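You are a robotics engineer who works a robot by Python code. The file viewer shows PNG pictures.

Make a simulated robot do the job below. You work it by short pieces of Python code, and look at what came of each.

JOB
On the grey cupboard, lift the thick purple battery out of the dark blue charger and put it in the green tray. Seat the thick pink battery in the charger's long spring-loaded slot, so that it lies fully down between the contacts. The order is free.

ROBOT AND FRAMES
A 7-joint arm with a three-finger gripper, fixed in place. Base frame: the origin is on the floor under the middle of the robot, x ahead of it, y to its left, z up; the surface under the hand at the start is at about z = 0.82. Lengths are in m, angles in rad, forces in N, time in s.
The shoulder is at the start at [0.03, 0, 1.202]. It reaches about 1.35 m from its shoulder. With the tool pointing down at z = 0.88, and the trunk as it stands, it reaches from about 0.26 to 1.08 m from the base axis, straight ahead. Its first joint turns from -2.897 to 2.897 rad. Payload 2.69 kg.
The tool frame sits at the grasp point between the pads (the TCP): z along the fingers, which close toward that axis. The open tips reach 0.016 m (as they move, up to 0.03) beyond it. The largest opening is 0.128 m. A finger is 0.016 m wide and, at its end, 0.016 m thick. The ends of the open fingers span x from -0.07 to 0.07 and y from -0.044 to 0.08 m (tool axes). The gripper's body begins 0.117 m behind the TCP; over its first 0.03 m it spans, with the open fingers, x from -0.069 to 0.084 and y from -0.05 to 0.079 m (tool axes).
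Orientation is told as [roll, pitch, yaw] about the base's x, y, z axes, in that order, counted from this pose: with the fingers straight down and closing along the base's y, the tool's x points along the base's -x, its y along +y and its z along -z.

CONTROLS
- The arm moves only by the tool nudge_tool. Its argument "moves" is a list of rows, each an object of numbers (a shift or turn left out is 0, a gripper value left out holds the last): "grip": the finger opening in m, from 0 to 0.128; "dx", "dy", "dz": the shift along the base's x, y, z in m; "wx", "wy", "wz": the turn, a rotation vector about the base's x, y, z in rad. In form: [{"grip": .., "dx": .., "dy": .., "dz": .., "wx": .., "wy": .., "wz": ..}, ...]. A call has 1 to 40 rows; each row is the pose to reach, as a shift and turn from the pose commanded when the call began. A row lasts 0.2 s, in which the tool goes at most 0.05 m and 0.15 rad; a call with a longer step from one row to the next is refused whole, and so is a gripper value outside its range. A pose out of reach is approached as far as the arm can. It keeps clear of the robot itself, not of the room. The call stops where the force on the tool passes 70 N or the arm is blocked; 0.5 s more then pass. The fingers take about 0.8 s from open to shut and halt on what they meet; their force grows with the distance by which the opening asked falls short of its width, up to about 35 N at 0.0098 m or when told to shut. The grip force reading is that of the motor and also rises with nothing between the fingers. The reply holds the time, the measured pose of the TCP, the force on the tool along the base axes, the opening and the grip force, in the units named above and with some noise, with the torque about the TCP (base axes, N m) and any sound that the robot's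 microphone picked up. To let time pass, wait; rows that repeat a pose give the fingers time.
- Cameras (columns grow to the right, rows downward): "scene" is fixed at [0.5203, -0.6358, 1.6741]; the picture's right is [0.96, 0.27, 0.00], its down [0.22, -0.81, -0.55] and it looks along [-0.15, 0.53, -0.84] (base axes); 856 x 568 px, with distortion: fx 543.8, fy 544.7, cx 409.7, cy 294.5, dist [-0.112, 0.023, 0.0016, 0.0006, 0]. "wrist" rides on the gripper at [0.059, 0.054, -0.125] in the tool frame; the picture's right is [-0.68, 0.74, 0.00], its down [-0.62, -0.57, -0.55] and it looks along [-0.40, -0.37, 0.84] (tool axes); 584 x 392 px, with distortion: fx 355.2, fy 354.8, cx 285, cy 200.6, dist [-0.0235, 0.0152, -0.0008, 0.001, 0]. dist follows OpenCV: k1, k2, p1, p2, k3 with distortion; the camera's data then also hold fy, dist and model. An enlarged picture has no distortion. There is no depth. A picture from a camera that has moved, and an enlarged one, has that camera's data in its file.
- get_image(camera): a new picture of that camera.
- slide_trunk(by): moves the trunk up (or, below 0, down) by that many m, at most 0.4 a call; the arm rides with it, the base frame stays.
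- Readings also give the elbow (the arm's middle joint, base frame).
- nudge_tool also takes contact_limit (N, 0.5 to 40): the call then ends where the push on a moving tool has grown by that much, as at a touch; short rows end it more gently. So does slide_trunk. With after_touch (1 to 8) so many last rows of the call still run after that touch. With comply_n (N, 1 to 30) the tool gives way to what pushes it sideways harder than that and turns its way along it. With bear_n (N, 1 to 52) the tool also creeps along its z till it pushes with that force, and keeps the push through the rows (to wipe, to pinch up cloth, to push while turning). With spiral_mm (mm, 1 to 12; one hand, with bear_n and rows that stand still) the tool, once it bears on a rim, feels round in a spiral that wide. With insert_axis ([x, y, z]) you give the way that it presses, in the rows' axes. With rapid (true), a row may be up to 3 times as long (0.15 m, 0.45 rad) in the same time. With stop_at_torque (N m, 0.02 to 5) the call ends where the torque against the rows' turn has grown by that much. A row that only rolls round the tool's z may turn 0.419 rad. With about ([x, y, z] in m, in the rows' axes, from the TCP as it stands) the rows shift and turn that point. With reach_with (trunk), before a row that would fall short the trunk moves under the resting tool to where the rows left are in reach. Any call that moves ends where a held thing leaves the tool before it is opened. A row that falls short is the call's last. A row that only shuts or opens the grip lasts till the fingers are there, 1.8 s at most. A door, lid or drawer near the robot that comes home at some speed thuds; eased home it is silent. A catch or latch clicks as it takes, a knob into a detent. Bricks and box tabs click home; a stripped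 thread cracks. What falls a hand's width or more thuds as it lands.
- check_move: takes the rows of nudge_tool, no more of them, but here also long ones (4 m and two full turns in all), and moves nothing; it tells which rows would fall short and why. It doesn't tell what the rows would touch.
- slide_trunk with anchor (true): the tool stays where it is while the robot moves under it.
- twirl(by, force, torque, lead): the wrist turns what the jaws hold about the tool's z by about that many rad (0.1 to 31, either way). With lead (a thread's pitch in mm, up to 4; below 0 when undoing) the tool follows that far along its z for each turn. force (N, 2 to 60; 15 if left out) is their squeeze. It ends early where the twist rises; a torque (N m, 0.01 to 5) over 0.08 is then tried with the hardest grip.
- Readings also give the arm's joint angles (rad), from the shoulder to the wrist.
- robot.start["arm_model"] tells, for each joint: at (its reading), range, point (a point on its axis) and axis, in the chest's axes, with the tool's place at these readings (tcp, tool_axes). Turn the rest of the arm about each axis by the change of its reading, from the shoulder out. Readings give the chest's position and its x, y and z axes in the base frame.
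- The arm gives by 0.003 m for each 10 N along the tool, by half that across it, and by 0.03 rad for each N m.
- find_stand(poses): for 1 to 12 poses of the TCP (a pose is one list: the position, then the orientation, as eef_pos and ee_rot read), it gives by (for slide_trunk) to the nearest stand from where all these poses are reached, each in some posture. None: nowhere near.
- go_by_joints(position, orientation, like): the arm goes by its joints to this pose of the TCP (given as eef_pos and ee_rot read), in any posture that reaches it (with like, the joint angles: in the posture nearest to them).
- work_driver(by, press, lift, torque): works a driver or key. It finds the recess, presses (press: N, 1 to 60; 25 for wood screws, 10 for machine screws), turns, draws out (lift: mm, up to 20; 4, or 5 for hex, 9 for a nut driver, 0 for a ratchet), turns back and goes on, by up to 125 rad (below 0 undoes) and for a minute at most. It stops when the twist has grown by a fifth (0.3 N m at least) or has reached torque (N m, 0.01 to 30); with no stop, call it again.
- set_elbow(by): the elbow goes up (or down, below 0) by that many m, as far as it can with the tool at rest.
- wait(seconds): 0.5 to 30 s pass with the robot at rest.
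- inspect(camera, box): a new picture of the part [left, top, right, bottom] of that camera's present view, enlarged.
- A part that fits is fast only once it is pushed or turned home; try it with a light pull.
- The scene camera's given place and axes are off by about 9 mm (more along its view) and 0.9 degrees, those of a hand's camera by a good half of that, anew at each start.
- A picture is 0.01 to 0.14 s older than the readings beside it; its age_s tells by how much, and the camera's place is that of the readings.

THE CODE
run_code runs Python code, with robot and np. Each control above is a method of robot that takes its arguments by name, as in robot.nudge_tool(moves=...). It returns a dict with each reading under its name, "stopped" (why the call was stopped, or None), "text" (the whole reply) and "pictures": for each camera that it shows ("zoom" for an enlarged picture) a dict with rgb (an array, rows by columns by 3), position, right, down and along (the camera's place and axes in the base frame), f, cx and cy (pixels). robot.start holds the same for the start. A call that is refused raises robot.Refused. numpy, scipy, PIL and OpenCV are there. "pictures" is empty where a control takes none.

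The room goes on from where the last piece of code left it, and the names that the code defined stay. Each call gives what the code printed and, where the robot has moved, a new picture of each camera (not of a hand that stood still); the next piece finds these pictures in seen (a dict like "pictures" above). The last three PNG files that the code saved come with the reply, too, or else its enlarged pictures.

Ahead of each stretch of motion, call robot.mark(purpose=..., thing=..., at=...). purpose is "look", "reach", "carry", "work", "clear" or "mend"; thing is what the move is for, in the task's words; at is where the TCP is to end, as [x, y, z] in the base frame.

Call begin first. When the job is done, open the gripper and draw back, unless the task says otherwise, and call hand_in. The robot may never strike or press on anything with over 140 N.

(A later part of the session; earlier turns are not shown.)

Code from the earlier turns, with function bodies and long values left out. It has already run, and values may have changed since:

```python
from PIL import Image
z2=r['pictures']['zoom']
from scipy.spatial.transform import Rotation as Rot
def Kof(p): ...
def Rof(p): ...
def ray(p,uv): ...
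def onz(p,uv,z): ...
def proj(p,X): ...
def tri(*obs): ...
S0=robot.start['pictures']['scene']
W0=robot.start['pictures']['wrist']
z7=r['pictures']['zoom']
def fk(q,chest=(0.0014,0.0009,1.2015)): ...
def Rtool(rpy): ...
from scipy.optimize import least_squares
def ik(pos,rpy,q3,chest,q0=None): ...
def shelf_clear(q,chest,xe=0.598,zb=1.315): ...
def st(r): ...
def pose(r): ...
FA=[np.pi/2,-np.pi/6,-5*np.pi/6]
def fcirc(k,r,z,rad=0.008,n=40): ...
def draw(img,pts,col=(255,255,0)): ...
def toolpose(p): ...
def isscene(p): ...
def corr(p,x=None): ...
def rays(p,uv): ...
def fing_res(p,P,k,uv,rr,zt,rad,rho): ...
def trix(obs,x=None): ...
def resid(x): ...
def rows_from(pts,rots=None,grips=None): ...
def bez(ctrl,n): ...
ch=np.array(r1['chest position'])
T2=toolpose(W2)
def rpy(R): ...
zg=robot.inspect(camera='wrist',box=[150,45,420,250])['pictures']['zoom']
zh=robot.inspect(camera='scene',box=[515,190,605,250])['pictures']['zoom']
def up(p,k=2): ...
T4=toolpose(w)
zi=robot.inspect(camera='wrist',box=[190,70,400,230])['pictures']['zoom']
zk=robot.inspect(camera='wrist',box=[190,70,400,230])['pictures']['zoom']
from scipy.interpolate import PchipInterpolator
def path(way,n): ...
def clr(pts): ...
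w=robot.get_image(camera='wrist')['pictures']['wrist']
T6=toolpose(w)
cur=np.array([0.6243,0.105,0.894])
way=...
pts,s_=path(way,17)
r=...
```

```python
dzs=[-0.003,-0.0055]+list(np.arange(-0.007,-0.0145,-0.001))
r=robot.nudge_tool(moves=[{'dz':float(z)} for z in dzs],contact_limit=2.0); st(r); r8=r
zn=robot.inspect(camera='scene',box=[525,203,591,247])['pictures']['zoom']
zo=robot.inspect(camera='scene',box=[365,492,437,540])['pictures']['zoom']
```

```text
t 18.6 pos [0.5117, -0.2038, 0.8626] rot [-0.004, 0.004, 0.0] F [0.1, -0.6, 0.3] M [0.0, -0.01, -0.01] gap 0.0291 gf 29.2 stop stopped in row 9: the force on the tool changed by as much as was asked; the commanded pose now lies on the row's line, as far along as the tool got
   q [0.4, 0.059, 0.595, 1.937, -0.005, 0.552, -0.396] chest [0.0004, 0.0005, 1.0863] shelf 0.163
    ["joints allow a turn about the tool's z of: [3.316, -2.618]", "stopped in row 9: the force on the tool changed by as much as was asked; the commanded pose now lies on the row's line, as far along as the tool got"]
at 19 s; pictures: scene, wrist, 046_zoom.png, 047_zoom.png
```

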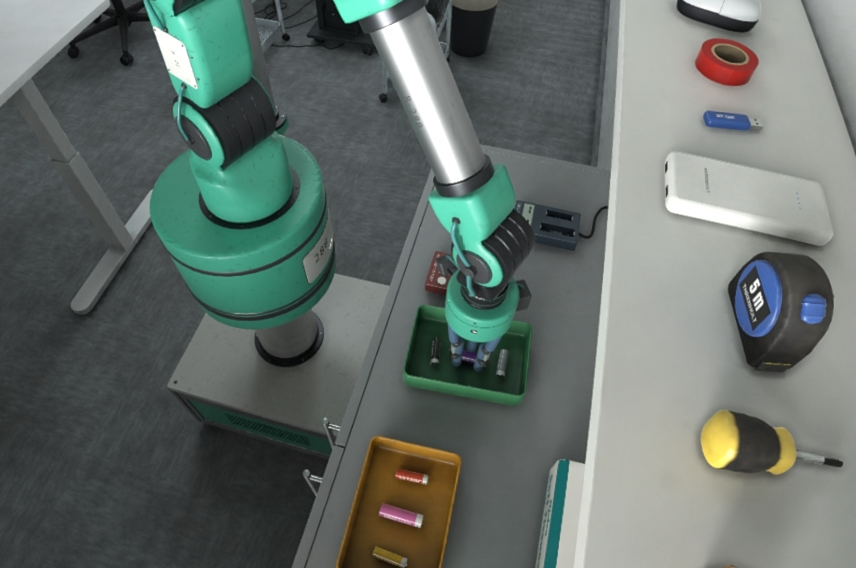

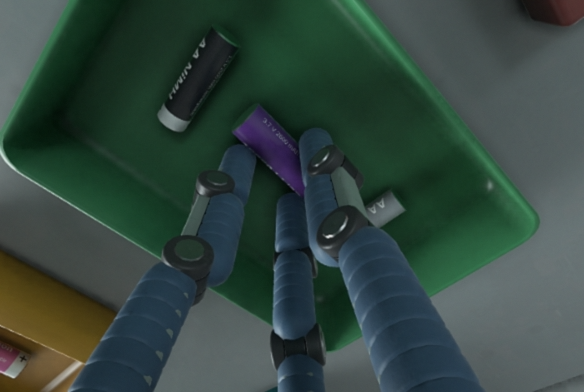

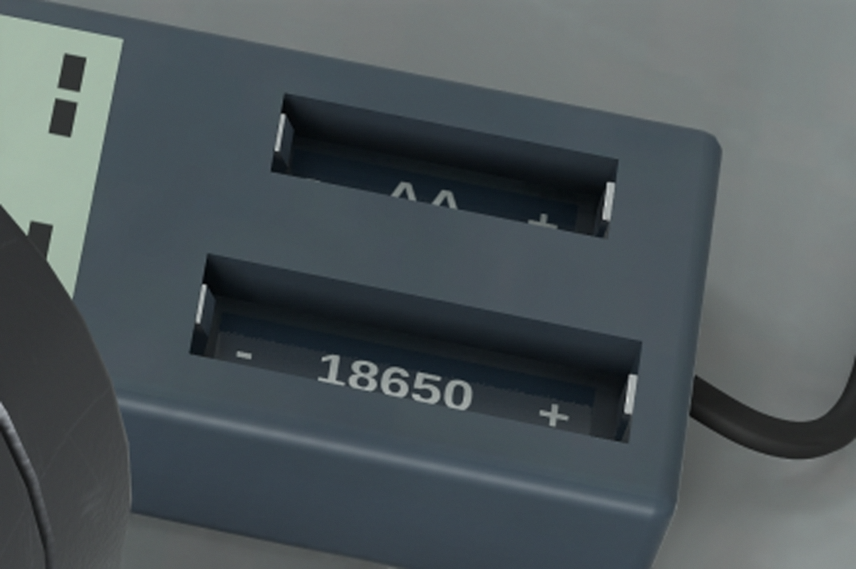

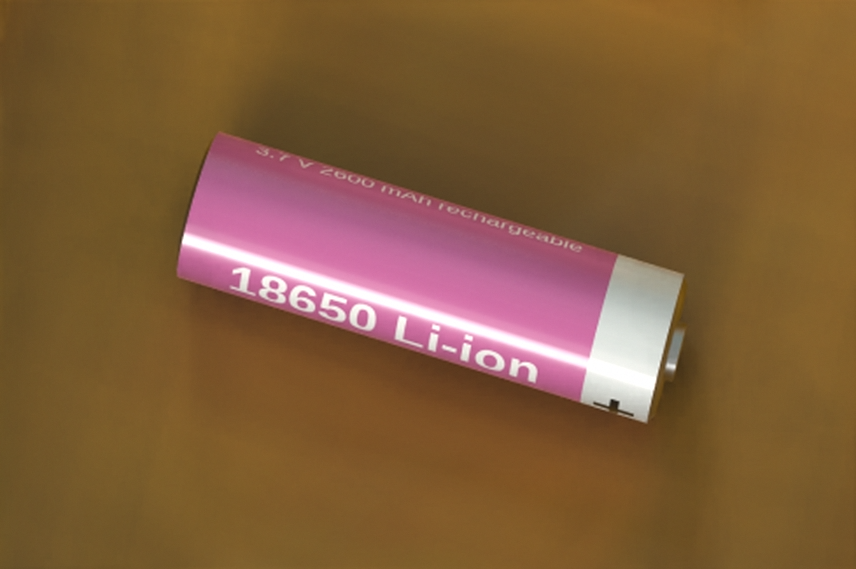

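```python
c=np.array([onz(corr(zo),uv,0.833) for uv in [(219,131),(177,275),(684,274),(647,423),(680,355)]]);print(c)
cs=np.array([onz(corr(zn),uv,0.8503) for uv in [(189,352),(208,253),(629,443),(642,341)]]);print(cs,cs.mean(0))
print(np.array([onz(corr(z7),uv,0.8503) for uv in [(175,324),(194,215),(649,420),(665,311)]]).mean(0))
robot.mark(purpose='clear',thing='thick purple battery',at=[0.5115,-0.204,0.8625])
r=robot.nudge_tool(moves=[{'grip':0.032},{'grip':0.048}]); st(r)
cur=np.array([0.5115,-0.204,0.8625]);tgt=np.array([0.4712,-0.484,0.882])
way=[cur,[0.5115,-0.204,0.89],[0.509,-0.225,0.92],[0.492,-0.34,0.938],[0.474,-0.46,0.922],[0.4712,-0.483,0.897],tgt]
pts,s_=path(way,15);print('clear',clr(pts),np.linalg.norm(np.diff(pts,axis=0),axis=1).max())
robot.mark(purpose='reach',thing='thick pink battery',at=[0.4712,-0.484,0.8625])
r=robot.nudge_tool(moves=rows_from(pts-cur)); st(r); r9=r
zp=robot.inspect(camera='wrist',box=[150,45,420,250])['pictures']['zoom'];T9=toolpose(zp);print(T9[0],rpy(T9[1]))
```

```text
[[ 0.4391 -0.4683  0.833 ]
 [ 0.4389 -0.4866  0.833 ]
 [ 0.5017 -0.4694  0.833 ]
 [ 0.5016 -0.4878  0.833 ]
 [ 0.5036 -0.4789  0.833 ]]
[[0.5904 0.1004 0.8503]
 [0.5906 0.1213 0.8503]
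 [0.658  0.1001 0.8503]
 [0.6579 0.1212 0.8503]] [0.6242 0.1107 0.8503]
[0.6246 0.1108 0.8503]
t 19.8 pos [0.5118, -0.2037, 0.8626] rot [-0.004, 0.004, 0.0] F [0.5, 0.5, -0.7] M [0.0, 0.01, 0.01] gap 0.0479 gf 0.0 stop None
   q [0.4, 0.059, 0.595, 1.937, -0.005, 0.552, -0.396] chest [0.0004, 0.0005, 1.0863] shelf 0.163
    ['mean force: [-0.04, -0.16, 0.12]', "joints allow a turn about the tool's z of: [3.316, -2.618]"]
clear 0.14304911484880387 0.037594467025542276
t 23.2 pos [0.4692, -0.4852, 0.8832] rot [0.001, 0.0, 0.002] F [0.5, -0.2, -0.6] M [0.01, 0.0, -0.03] gap 0.0479 gf 0.1 stop None
   q [0.834, 0.25, 0.513, 1.676, 0.0, 0.703, -0.836] chest [0.0004, 0.0003, 1.0863] shelf 0.192
    ["joints allow a turn about the tool's z of: [3.84, -2.094]"]
[ 0.4705 -0.4841  0.8825] [0.0007 0.0001 0.0005]
at 23 s; pictures: scene, wrist, 051_zoom.png
```

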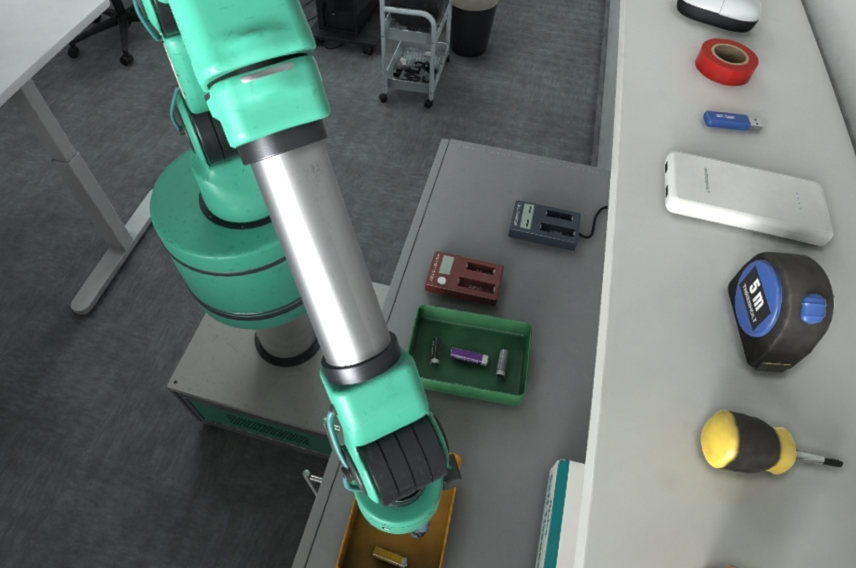

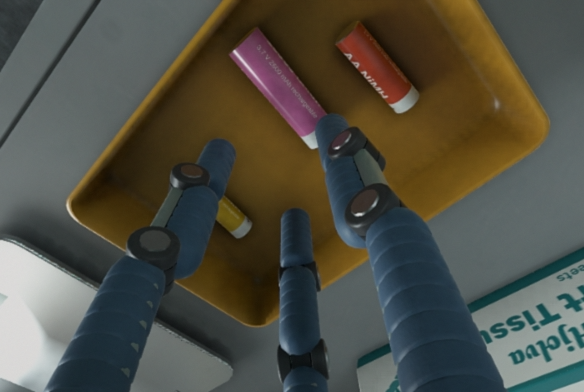

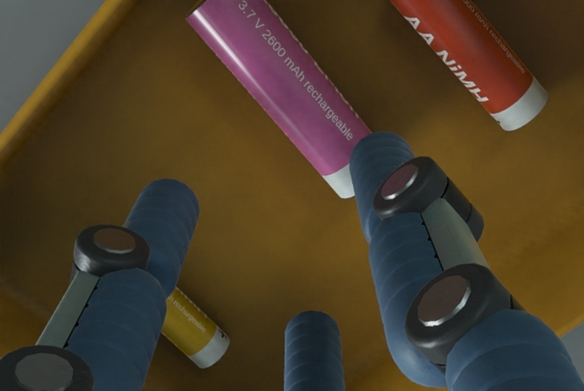

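```python
def cyl(c,yaw=0,L=0.0632,rad=0.0092,pitch=0):
    R=Rot.from_euler('yz',[pitch,yaw]).as_matrix();a=np.linspace(0,2*np.pi,50)
    return [np.c_[np.full(50,x),rad*np.cos(a),rad*np.sin(a)]@R.T+c for x in (-L/2,L/2-0.0088,L/2)]
W9=robot.get_image(camera='wrist')['pictures']['wrist'];print(toolpose(W9)[0])
q=corr(up(W9,3));im=q['rgb'].copy()
for cc in cyl([0.4703,-0.478,0.833],-0.018): draw(im,proj(q,cc))
for cc in cyl([0.471,-0.4185,0.831],0,0.049,0.007)+cyl([0.4712,-0.538,0.831],0,0.049,0.007): draw(im,proj(q,cc),(0,255,255))
Image.fromarray(im).save('a.png')
zq=robot.inspect(camera='scene',box=[310,440,502,568])['pictures']['zoom']
q=corr(up(zq));im=q['rgb'].copy()
for cc in cyl([0.4712,-0.538,0.831],0,0.049,0.007): draw(im,proj(q,cc),(0,255,255))
for k in range(3):
    for z in (0.027,0.01): draw(im,proj(q,fcirc(k,0.032,z)@T9[1].T+T9[0]))
Image.fromarray(im).save('b.png')
```

```text
[ 0.4705 -0.4841  0.8825]
at 23 s; pictures: a.png, b.png
```

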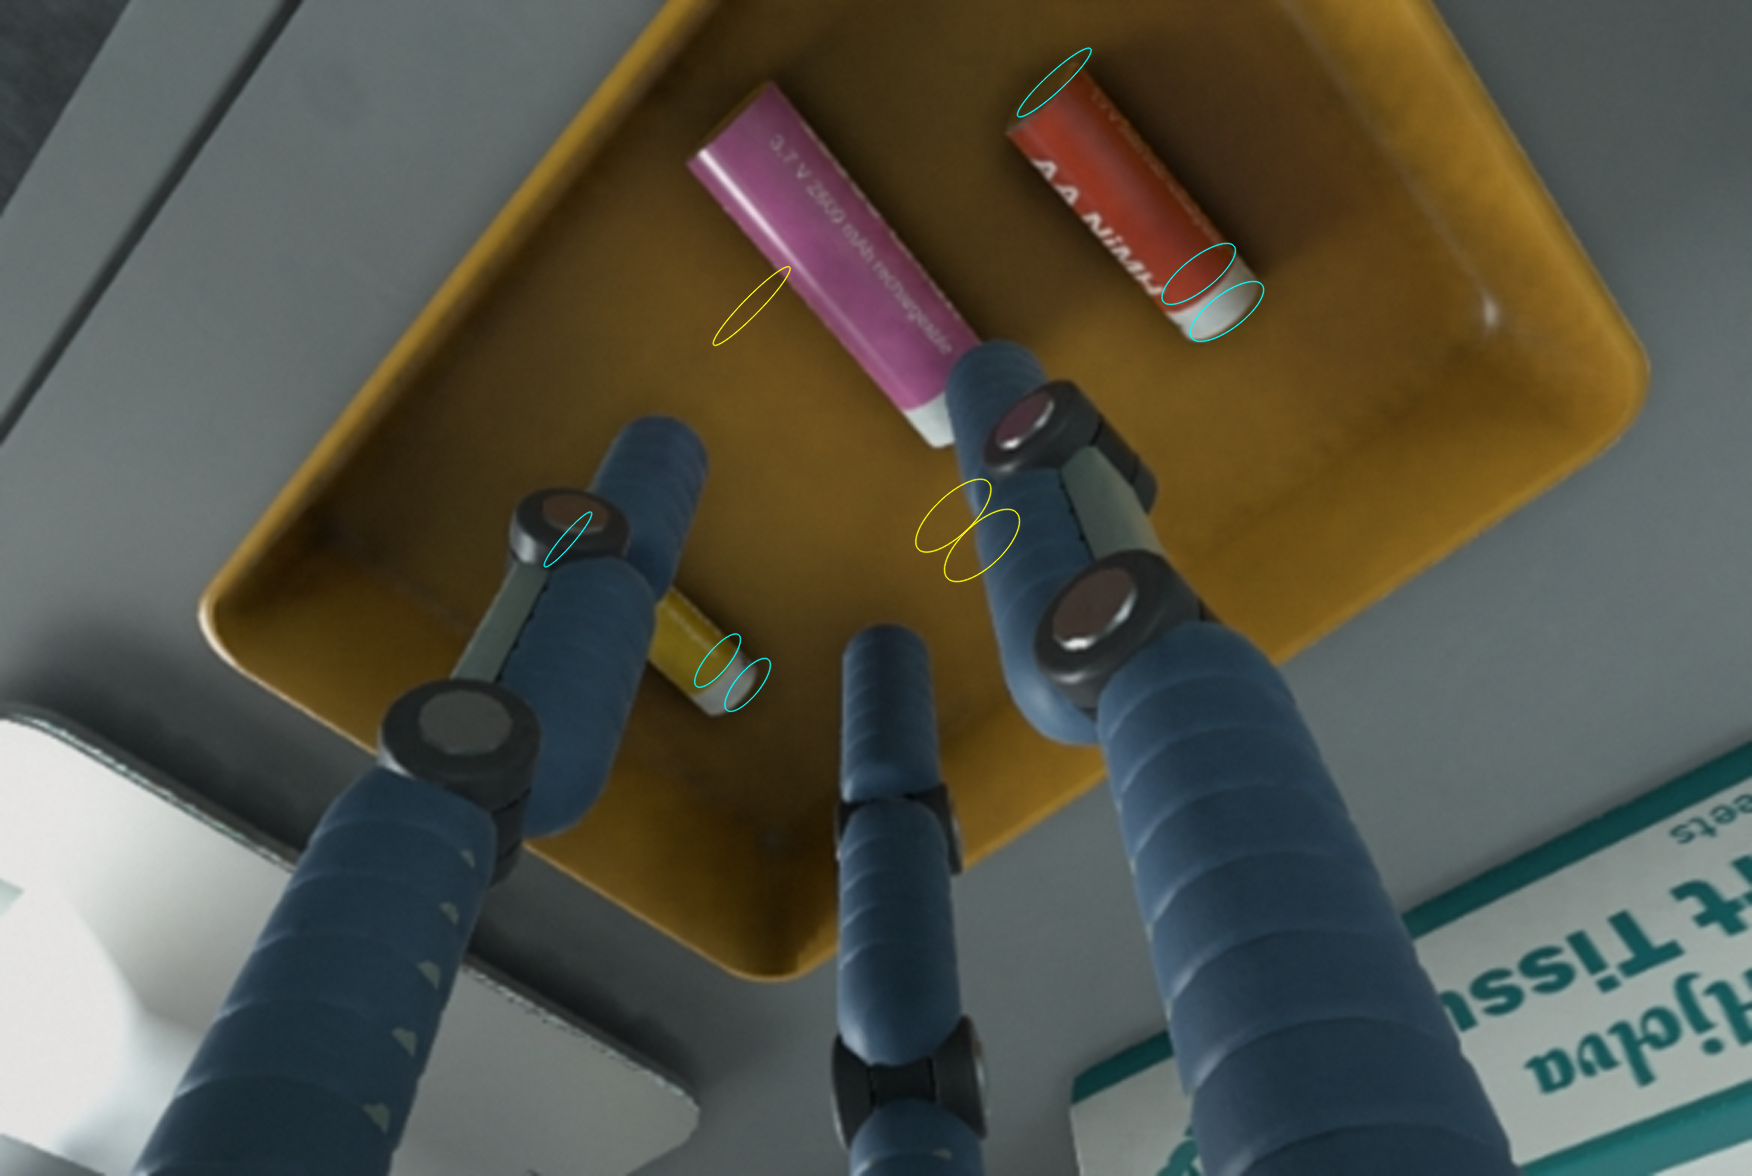

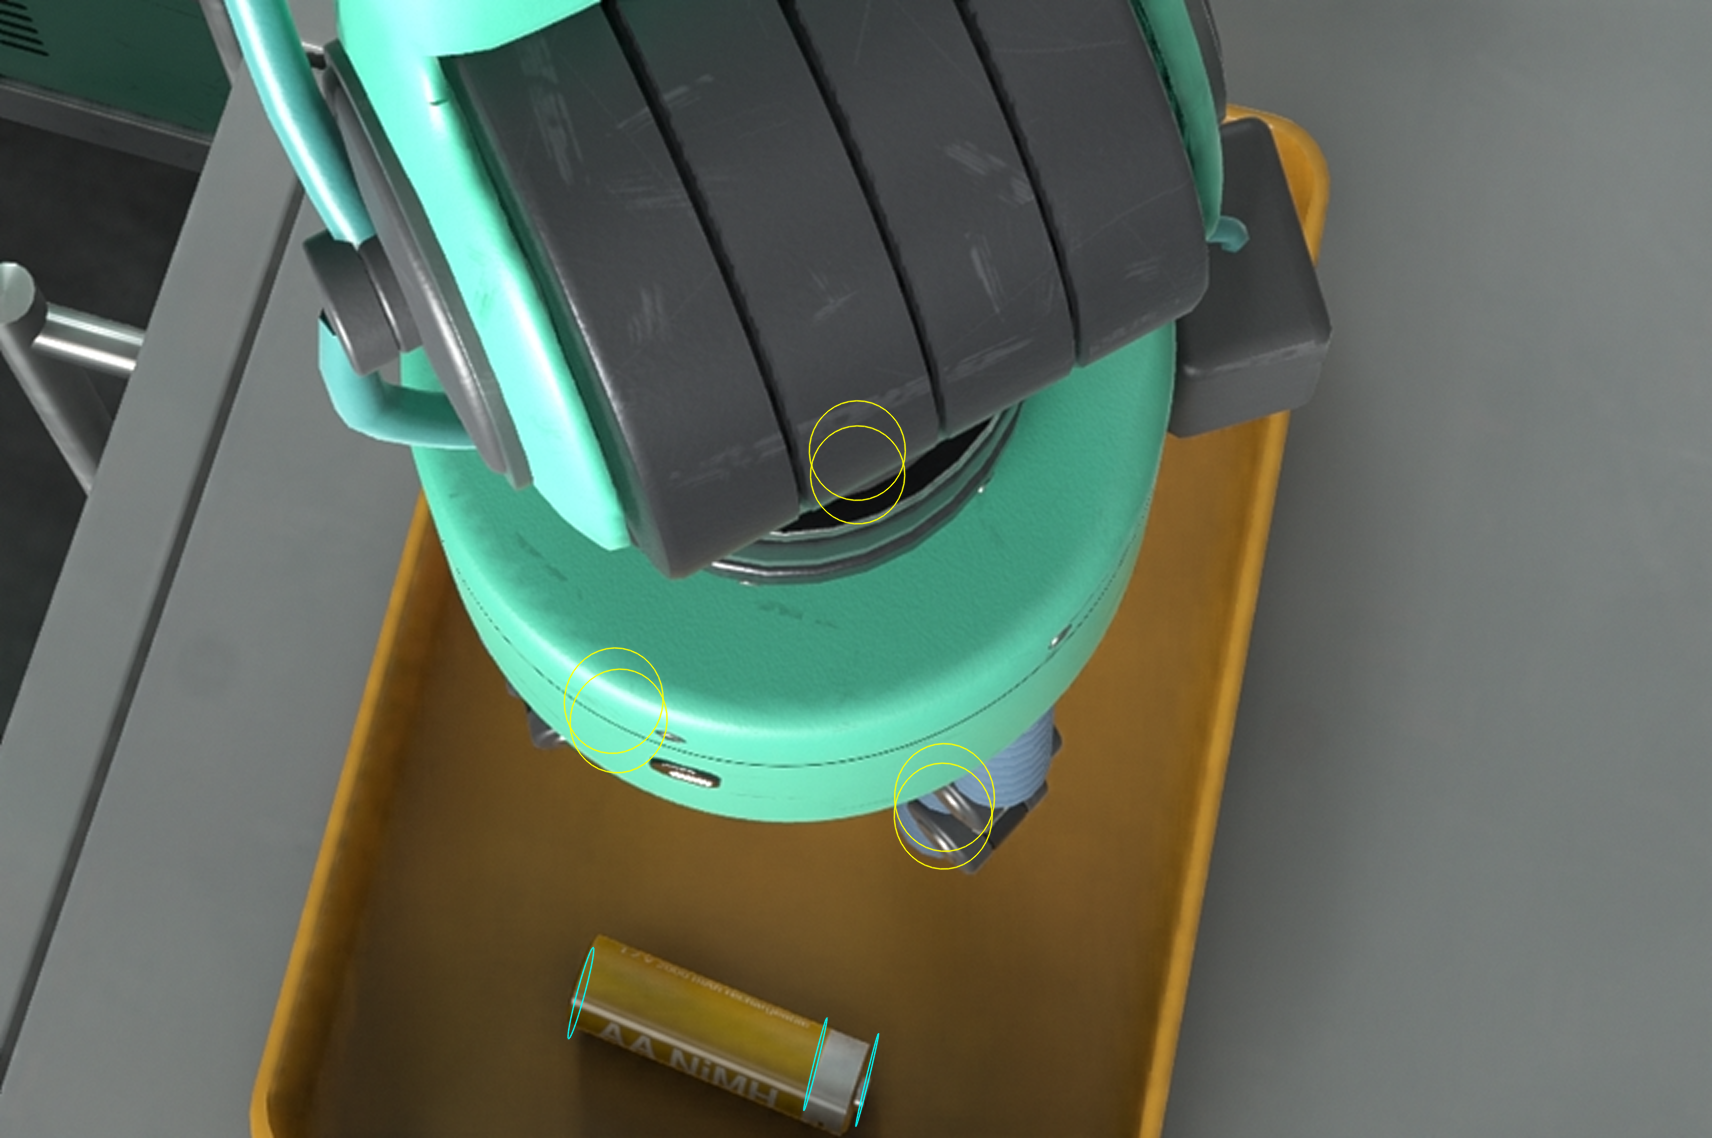

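```python
zr=robot.inspect(camera='wrist',box=[185,15,395,165])['pictures']['zoom']
cw=corr(up(W9,3))
def fitcyl(p,side_uv,minus_uv,band_uv,x0,fixz=True,plus_uv=()):
    def f(x):
        c=np.array([x[0],x[1],x0[3] if fixz else x[3]]);ax=np.array([np.cos(x[2]),np.sin(x[2]),0]);out=[]
        o,v=rays(p,side_uv);n=np.cross(v,ax);n/=np.linalg.norm(n,axis=1)[:,None];out+=list(np.abs(n@(c-o))-0.0092)
        a=np.linspace(0,2*np.pi,2000);Rm=Rot.from_euler('z',x[2]).as_matrix()
        for uvs,xx in ((minus_uv,-0.0316),(band_uv,0.0316-0.0088),(plus_uv,0.0316)):
            if len(uvs)==0: continue
            C=np.c_[np.full(2000,xx),0.0092*np.cos(a),0.0092*np.sin(a)]@Rm.T+c;o,v=rays(p,uvs)
            for vv in v: out.append(np.linalg.norm(np.cross(C-o,vv),axis=1).min())
        return np.array(out)*1000
    s=least_squares(f,x0[:3] if fixz else x0,x_scale=[.001,.001,.03] if fixz else [.001,.001,.03,.001]);return s.x,s.fun
args=(cw,[(689,163),(905,411),(930,441),(775,84),(980,340)],[(732,124),(710,146),(755,102)],[(925,403)])
print(fitcyl(*args,[0.455,-0.46,0.05,0.833]));print(fitcyl(*args,[0.455,-0.46,0.05,0.833],False))
Image.fromarray(up(zr,3)['rgb']).save('a.png')
```

```text
(array([ 0.4477, -0.4605, -0.0514]), array([-0.2383, -0.2027, -0.0492, -0.2908, -0.3192,  0.1581,  0.2691,
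        0.2558,  0.7464]))
(array([ 0.4485, -0.4588, -0.046 ,  0.8415]), array([-0.7423, -0.435 , -0.2515, -0.6296, -0.9285,  0.1577,  0.1822,
        0.1537,  0.5356]))
at 23 s; pictures: a.png
```

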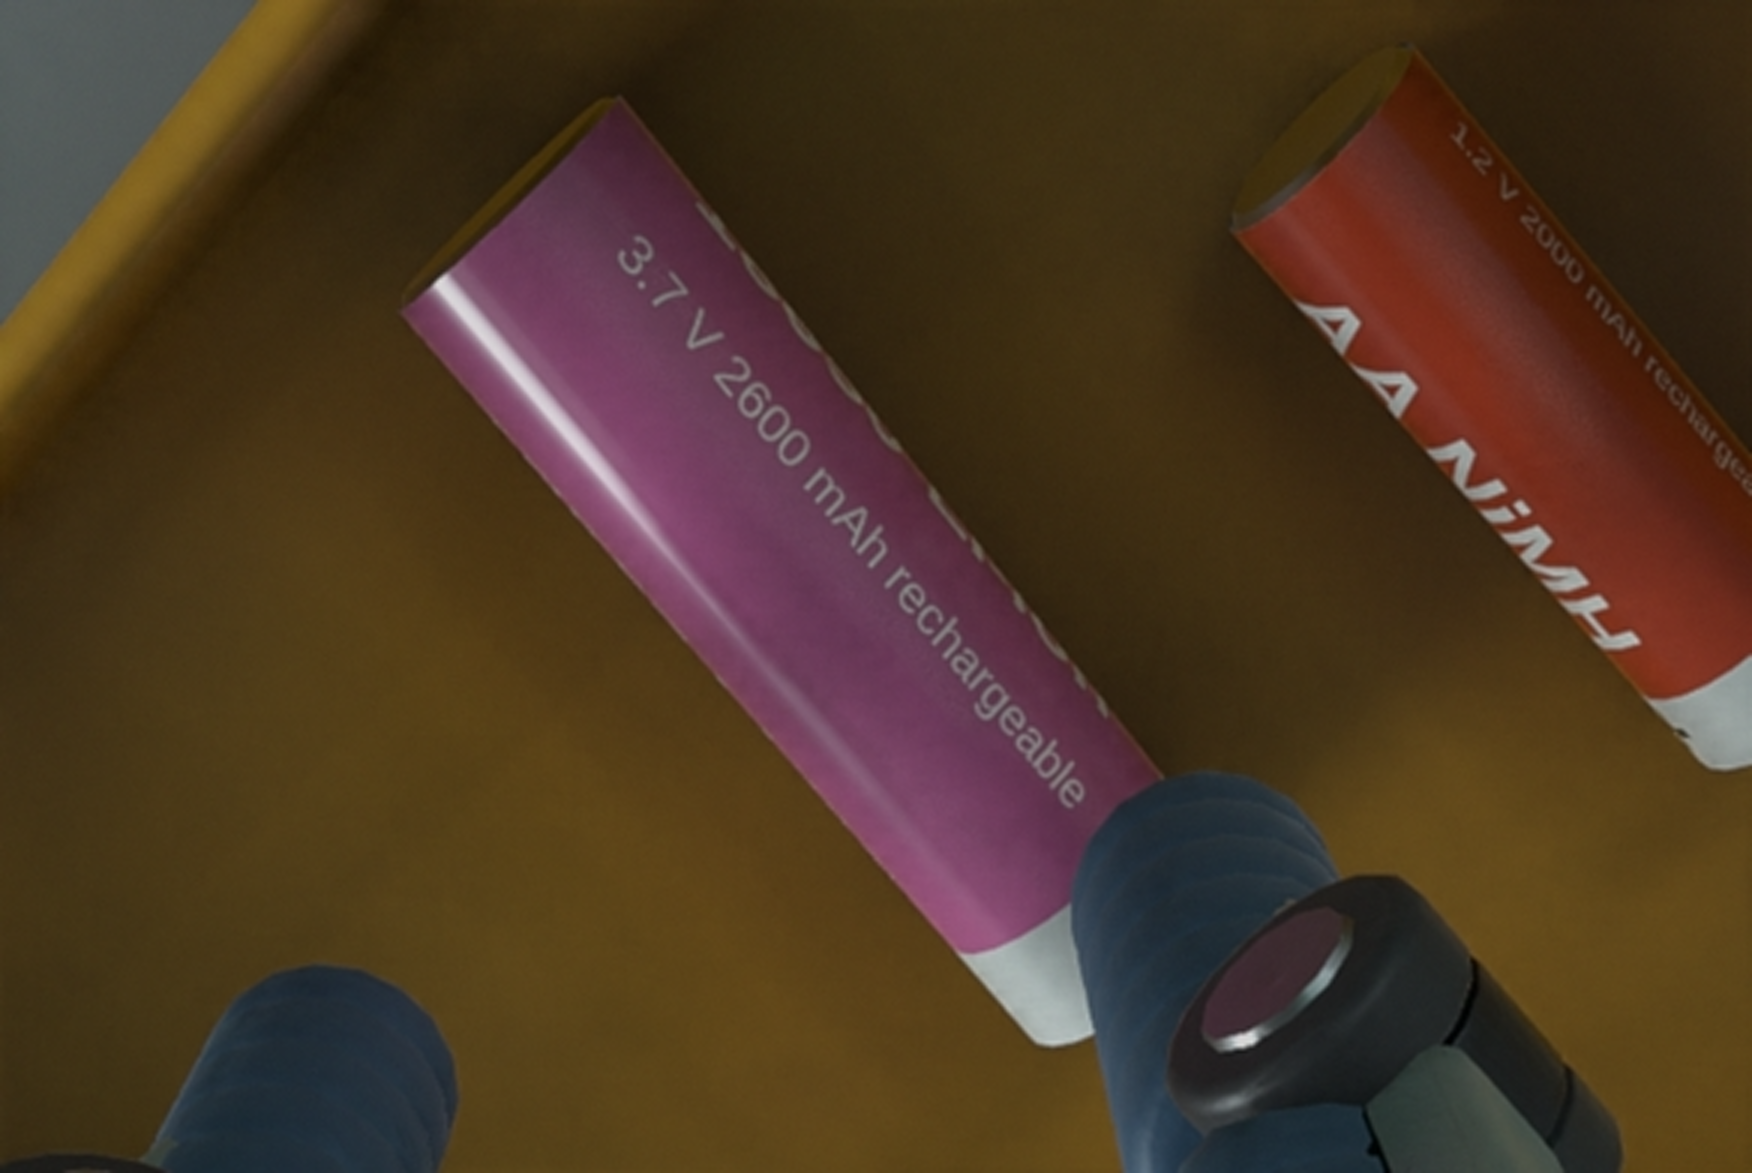

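```python
def fitcyl(p,side_uv,minus_uv,band_uv,x0,fixz=True,plus_uv=()):
    def f(x):
        c=np.array([x[0],x[1],x0[3] if fixz else x[3]]);ax=np.array([np.cos(x[2]),np.sin(x[2]),0]);out=[]
        o,v=rays(p,side_uv);n=np.cross(v,ax);n/=np.linalg.norm(n,axis=1)[:,None];out+=list(np.abs(n@(c-o))-0.00915)
        a0=np.arctan2((o-c)[2],(o-c)[1]);a=a0+np.linspace(-1.5,1.5,3000);Rm=Rot.from_euler('z',x[2]).as_matrix()
        for uvs,xx in ((minus_uv,-0.0313),(band_uv,0.0313-0.0088),(plus_uv,0.0313)):
            if len(uvs)==0: continue
            C=np.c_[np.full(len(a),xx),0.00915*np.cos(a),0.00915*np.sin(a)]@Rm.T+c;o,v=rays(p,uvs)
            for vv in v:
                D=(C-o)-np.outer((C-o)@vv,vv);i=np.linalg.norm(D,axis=1).argmin();out.append(np.linalg.norm(D[i])*np.sign(D[i]@ax))
        return np.array(out)*1000
    s=least_squares(f,x0[:3] if fixz else x0,x_scale=[.001,.001,.03] if fixz else [.001,.001,.03,.001]);return s.x,s.fun
cz=corr(up(zr,3))
args=(cz,[(402,314),(560,499),(720,680),(960,952),(1025,1030),(622,97),(745,250),(905,453),(1165,778)],[(525,208),(470,257),(580,152)],[(1020,935),(985,951),(1060,909)])
pl=[(1070,1044),(1088,1037)]
print(fitcyl(*args,[0.448,-0.46,-0.05,0.833],True,pl));print(fitcyl(*args,[0.448,-0.46,-0.05,0.833],False,pl))
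# purple in the grip, in the slot
print('purple',fitcyl(corr(zi),[(137,147),(200,207),(300,303),(202,81),(250,127),(300,176)],[(175,120),(155,138),(192,100)],[],[0.624,0.111,0,0.851]),T4[0])
print('purple free z',fitcyl(corr(zi),[(137,147),(200,207),(300,303),(202,81),(250,127),(300,176)],[(175,120),(155,138),(192,100)],[],[0.624,0.111,0,0.851],False))
# tray wall
for z in (0.862,0.865,0.868):
    print(z,'scene outer',onz(corr(z2),(257,0),z),onz(corr(z2),(107,545),z),'inner',onz(corr(z2),(192,270),z),'wrist outer',onz(cw,(665,0),z),onz(cw,(210,585),z),'inner',onz(cz,(170,205),z))
# knuckle of finger 1: centre of outer cap seen by scene (zh, x2) and cap on the other side seen by wrist (zg, x2)
for p,uv,k,sg in ((up(zh),(585,592),1,-1),(up(zg),(228,483),1,1)):
    o,v=ray(corr(p),uv);o=T2[1].T@(o-T2[0]);v=T2[1].T@v;er=np.array([np.cos(FA[k]),np.sin(FA[k]),0]);et=np.array([-er[1],er[0],0])
    for hw in (0.008,0.009,0.01):
        X=o+v*(sg*hw-o@et)/(v@et);print(hw,'radial',X@er-0.0322,'z',X[2])
```

```text
(array([ 0.4476, -0.4607, -0.0503]), array([-0.0945,  0.067 , -0.0258, -0.156 ,  0.0029, -0.0629, -0.0343,
       -0.1474, -0.151 , -0.3306, -0.1747, -0.3227,  0.2699,  0.1888,
        0.2607,  0.0716,  0.1325]))
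(array([ 0.4479, -0.461 , -0.0512,  0.8316]), array([-0.033 ,  0.1178,  0.0114, -0.141 ,  0.0129,  0.0188,  0.0572,
       -0.0433, -0.023 , -0.0655,  0.0881, -0.055 ,  0.1075,  0.0385,
        0.0933, -0.1338, -0.0857]))
purple (array([ 0.6243,  0.1117, -0.0005]), array([-0.2947, -0.1722,  0.1619, -0.4684, -0.0668,  0.2276, -0.0519,
        0.0929, -0.0405])) [0.625  0.1057 0.8798]
purple free z (array([ 0.6246,  0.1111, -0.002 ,  0.8492]), array([-0.1691, -0.0693,  0.2261, -0.3976,  0.0271,  0.3458, -0.0497,
        0.0824, -0.0324]))
0.862 scene outer [ 0.3983 -0.4052  0.862 ] [ 0.4046 -0.5682  0.862 ] inner [ 0.4043 -0.4899  0.862 ] wrist outer [ 0.4001 -0.449   0.862 ] [ 0.4047 -0.5705  0.862 ] inner [ 0.4037 -0.4661  0.862 ]
0.865 scene outer [ 0.3987 -0.4061  0.865 ] [ 0.405  -0.5685  0.865 ] inner [ 0.4048 -0.4904  0.865 ] wrist outer [ 0.4003 -0.4485  0.865 ] [ 0.4048 -0.5676  0.865 ] inner [ 0.4038 -0.4653  0.865 ]
0.868 scene outer [ 0.3992 -0.4069  0.868 ] [ 0.4055 -0.5687  0.868 ] inner [ 0.4052 -0.491   0.868 ] wrist outer [ 0.4005 -0.4481  0.868 ] [ 0.4049 -0.5647  0.868 ] inner [ 0.404  -0.4644  0.868 ]
0.008 radial 0.0073870133596836 z -0.009482914599918346
0.009 radial 0.008115594444677708 z -0.010794759170330903
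0.01 radial 0.00884417552967185 z -0.01210660374074346
0.008 radial 0.006644923363761476 z -0.00911228278927212
0.009 radial 0.006422301685870151 z -0.010749523648866971
0.01 radial 0.006199680007978825 z -0.01238676450846185
at 23 s; pictures: none, as the robot has not moved
```

```python
robot.mark(purpose='reach',thing='thick pink battery',at=[0.448,-0.4666,0.8625])
pts,s_=bez([[0,0,0],[-0.018,0.014,-0.002],[-0.0225,0.0172,-0.006]],5)
r=robot.nudge_tool(moves=rows_from(pts,[[0,0,-0.051*a] for a in s_],[0.042]*5)); st(r); r10=r
zs=robot.inspect(camera='wrist',box=[190,70,400,230])['pictures']['zoom'];T10=toolpose(zs);print(T10[0],rpy(T10[1]))
q=corr(up(zs,3));im=q['rgb'].copy()
for cc in cyl([0.4479,-0.461,0.8316],-0.051,0.0626,0.00915): draw(im,proj(q,cc))
Image.fromarray(im).save('a.png')
```

```text
t 24.6 pos [0.4482, -0.4664, 0.8777] rot [-0.002, -0.004, -0.048] F [1.0, -0.9, 0.1] M [-0.04, 0.03, 0.0] gap 0.0415 gf 0.1 stop None
   q [0.841, 0.208, 0.536, 1.733, 0.002, 0.661, -0.792] chest [0.0004, 0.0005, 1.0863] shelf 0.212
    ["joints allow a turn about the tool's z of: [3.665, -2.094]"]
[ 0.4495 -0.4674  0.8759] [-0.0035 -0.0022 -0.0492]
at 25 s; pictures: scene, wrist, a.png
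```

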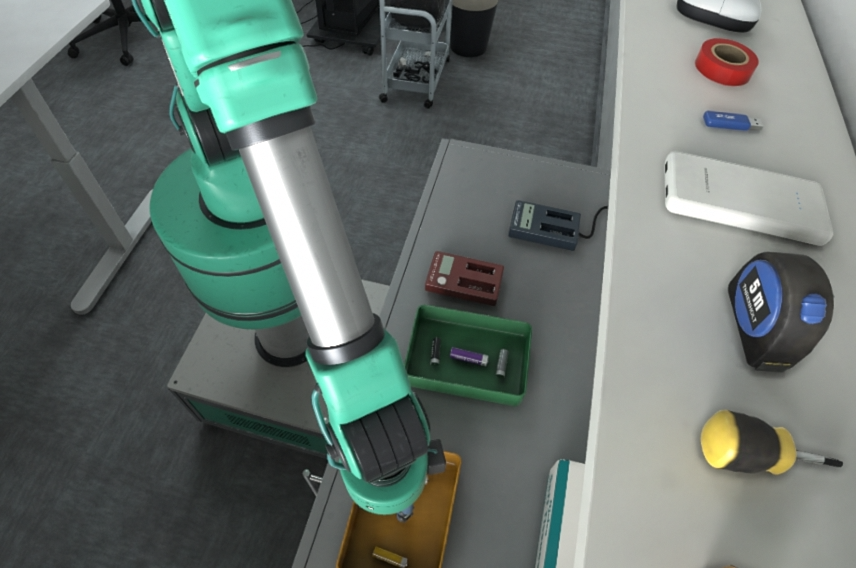

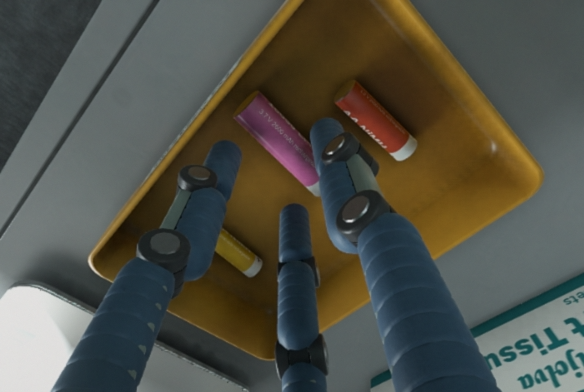

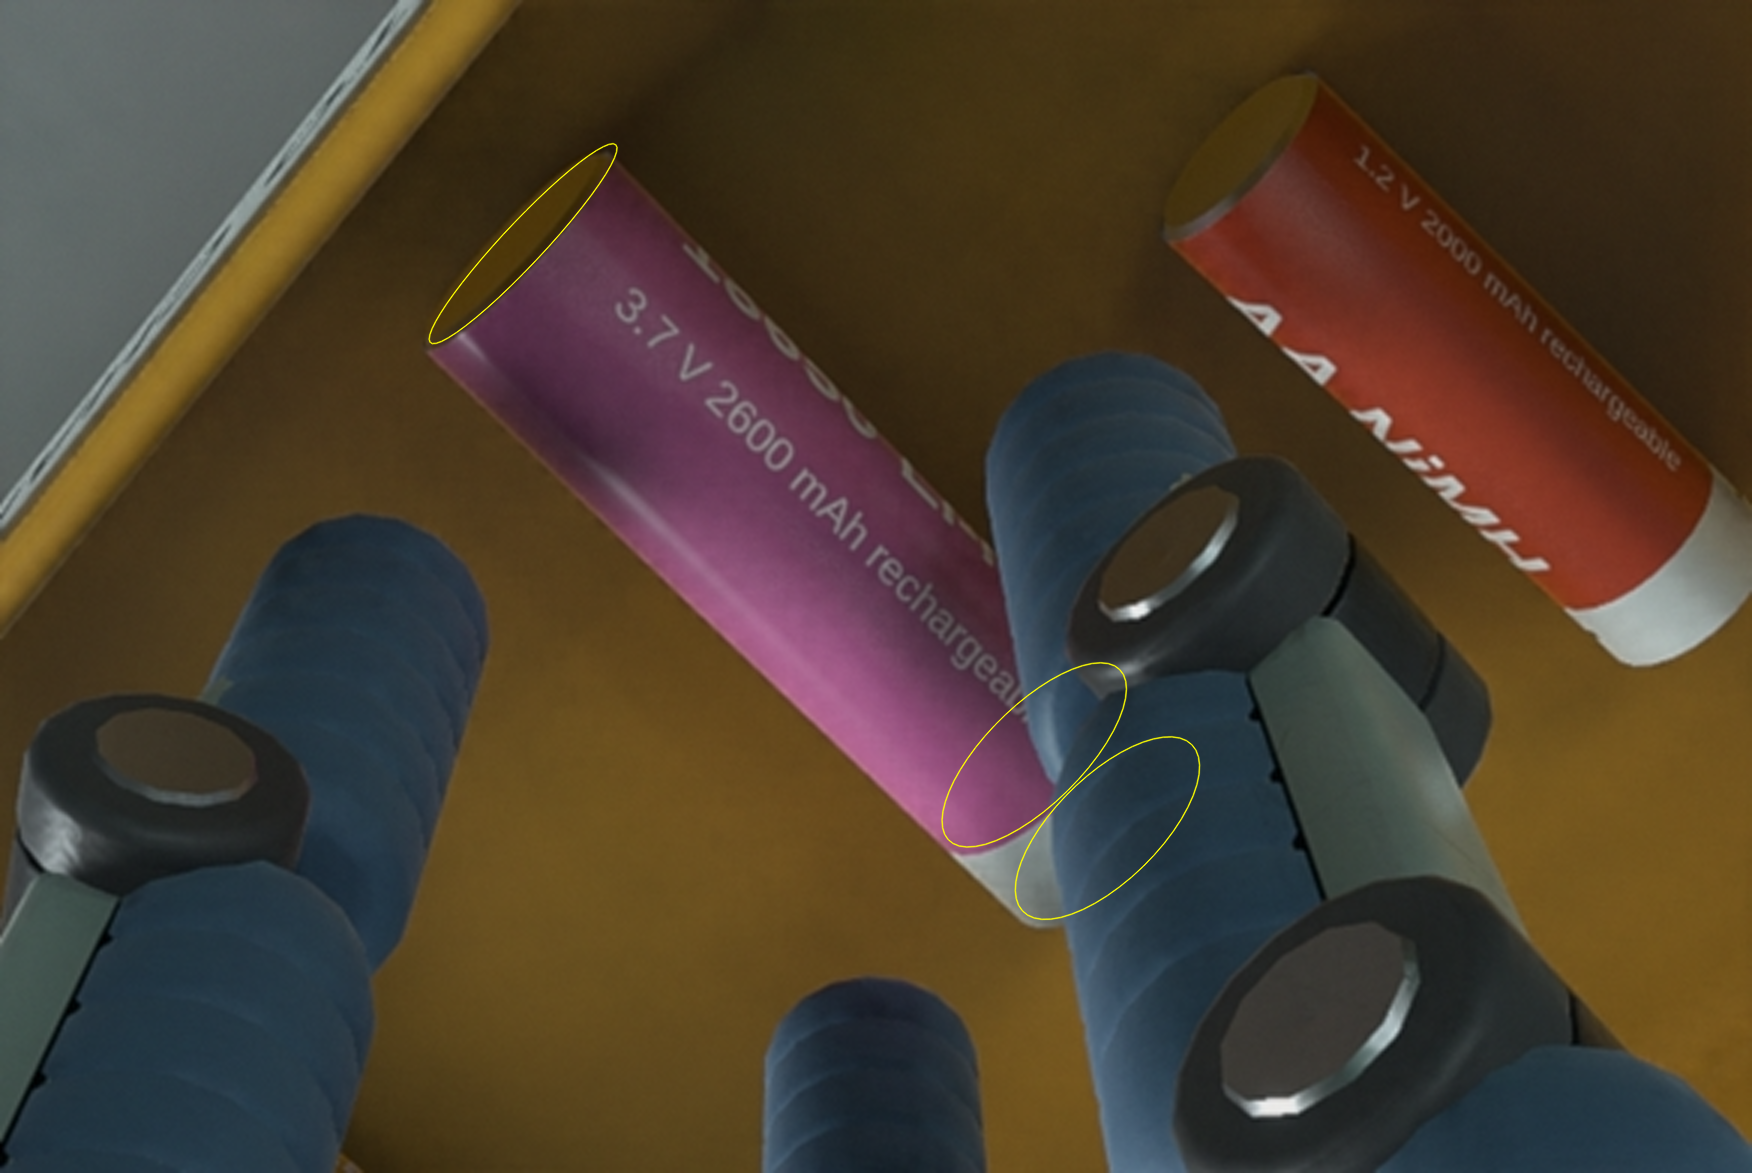

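```python
r=robot.nudge_tool(moves=[{'dz':z} for z in (-0.003,-0.008,-0.012,-0.014)],contact_limit=3); st(r); r11=r
zt_=robot.inspect(camera='wrist',box=[190,70,400,230])['pictures']['zoom'];T11=toolpose(zt_);print(T11[0],rpy(T11[1]))
Image.fromarray(np.hstack([zk['rgb'],zt_['rgb'],(zk['rgb']//2+zt_['rgb']//2)])).save('a.png')
```

```text
t 25.7 pos [0.448, -0.4663, 0.864] rot [-0.001, -0.003, -0.048] F [-0.4, 0.8, 0.2] M [-0.01, 0.04, 0.0] gap 0.0415 gf 0.0 stop None
   q [0.841, 0.222, 0.546, 1.73, 0.0, 0.644, -0.792] chest [0.0004, 0.0005, 1.0863] shelf 0.216
    ["joints allow a turn about the tool's z of: [3.665, -2.094]"]
[ 0.4488 -0.4673  0.8624] [-0.0026 -0.0003 -0.0481]
at 26 s; pictures: scene, wrist, a.png
```

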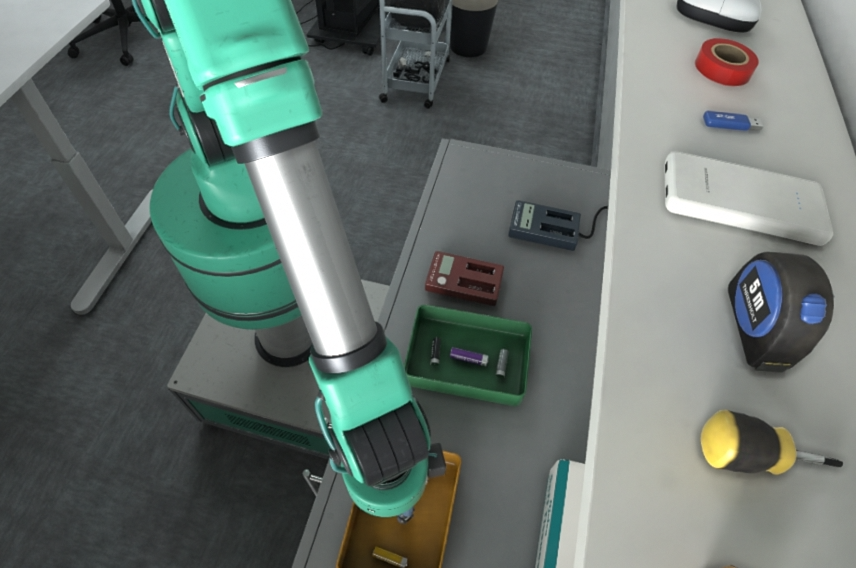

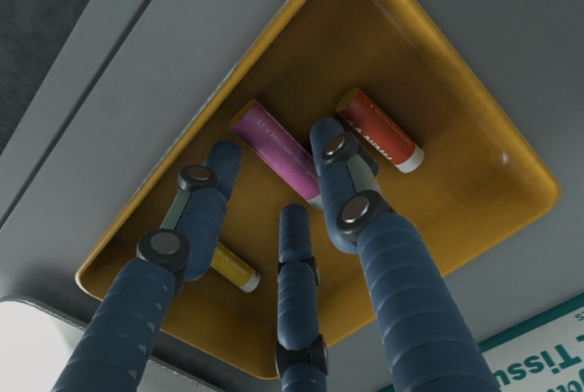

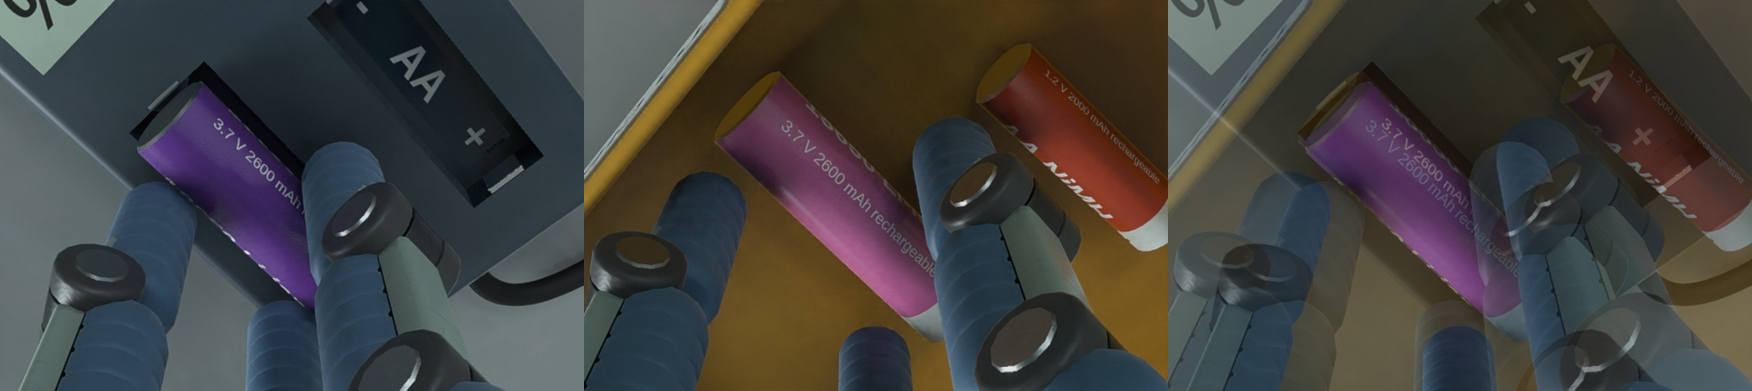

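```python
r=robot.nudge_tool(moves=[{'dz':-0.0005,'grip':0.034},{'dz':-0.0005,'grip':0.027},{'dz':-0.0005,'grip':0.018}]); st(r); r12=r
zu=robot.inspect(camera='wrist',box=[190,70,400,230])['pictures']['zoom'];T12=toolpose(zu);print(T12[0],rpy(T12[1]))
Image.fromarray(np.hstack([up(zk,3)['rgb'][100:1000,300:1100],up(zu,3)['rgb'][100:1000,300:1100]])).save('a.png')
zv=robot.inspect(camera='scene',box=[525,203,591,247])['pictures']['zoom']
Image.fromarray(zv['rgb']).save('b.png')
```

```text
t 27.3 pos [0.4482, -0.4665, 0.8636] rot [-0.001, 0.001, -0.049] F [-0.2, 1.1, 1.3] M [0.01, 0.01, 0.03] gap 0.0287 gf 31.0 stop None
   q [0.841, 0.223, 0.546, 1.728, 0.002, 0.644, -0.792] chest [0.0004, 0.0005, 1.0863] shelf 0.216
    ['mean force: [-0.37, 0.49, 0.53]', "joints allow a turn about the tool's z of: [3.665, -2.094]"]
[ 0.449  -0.4675  0.8619] [-0.0019 -0.0001 -0.0479]
at 27 s; pictures: scene, wrist, a.png, b.png
```

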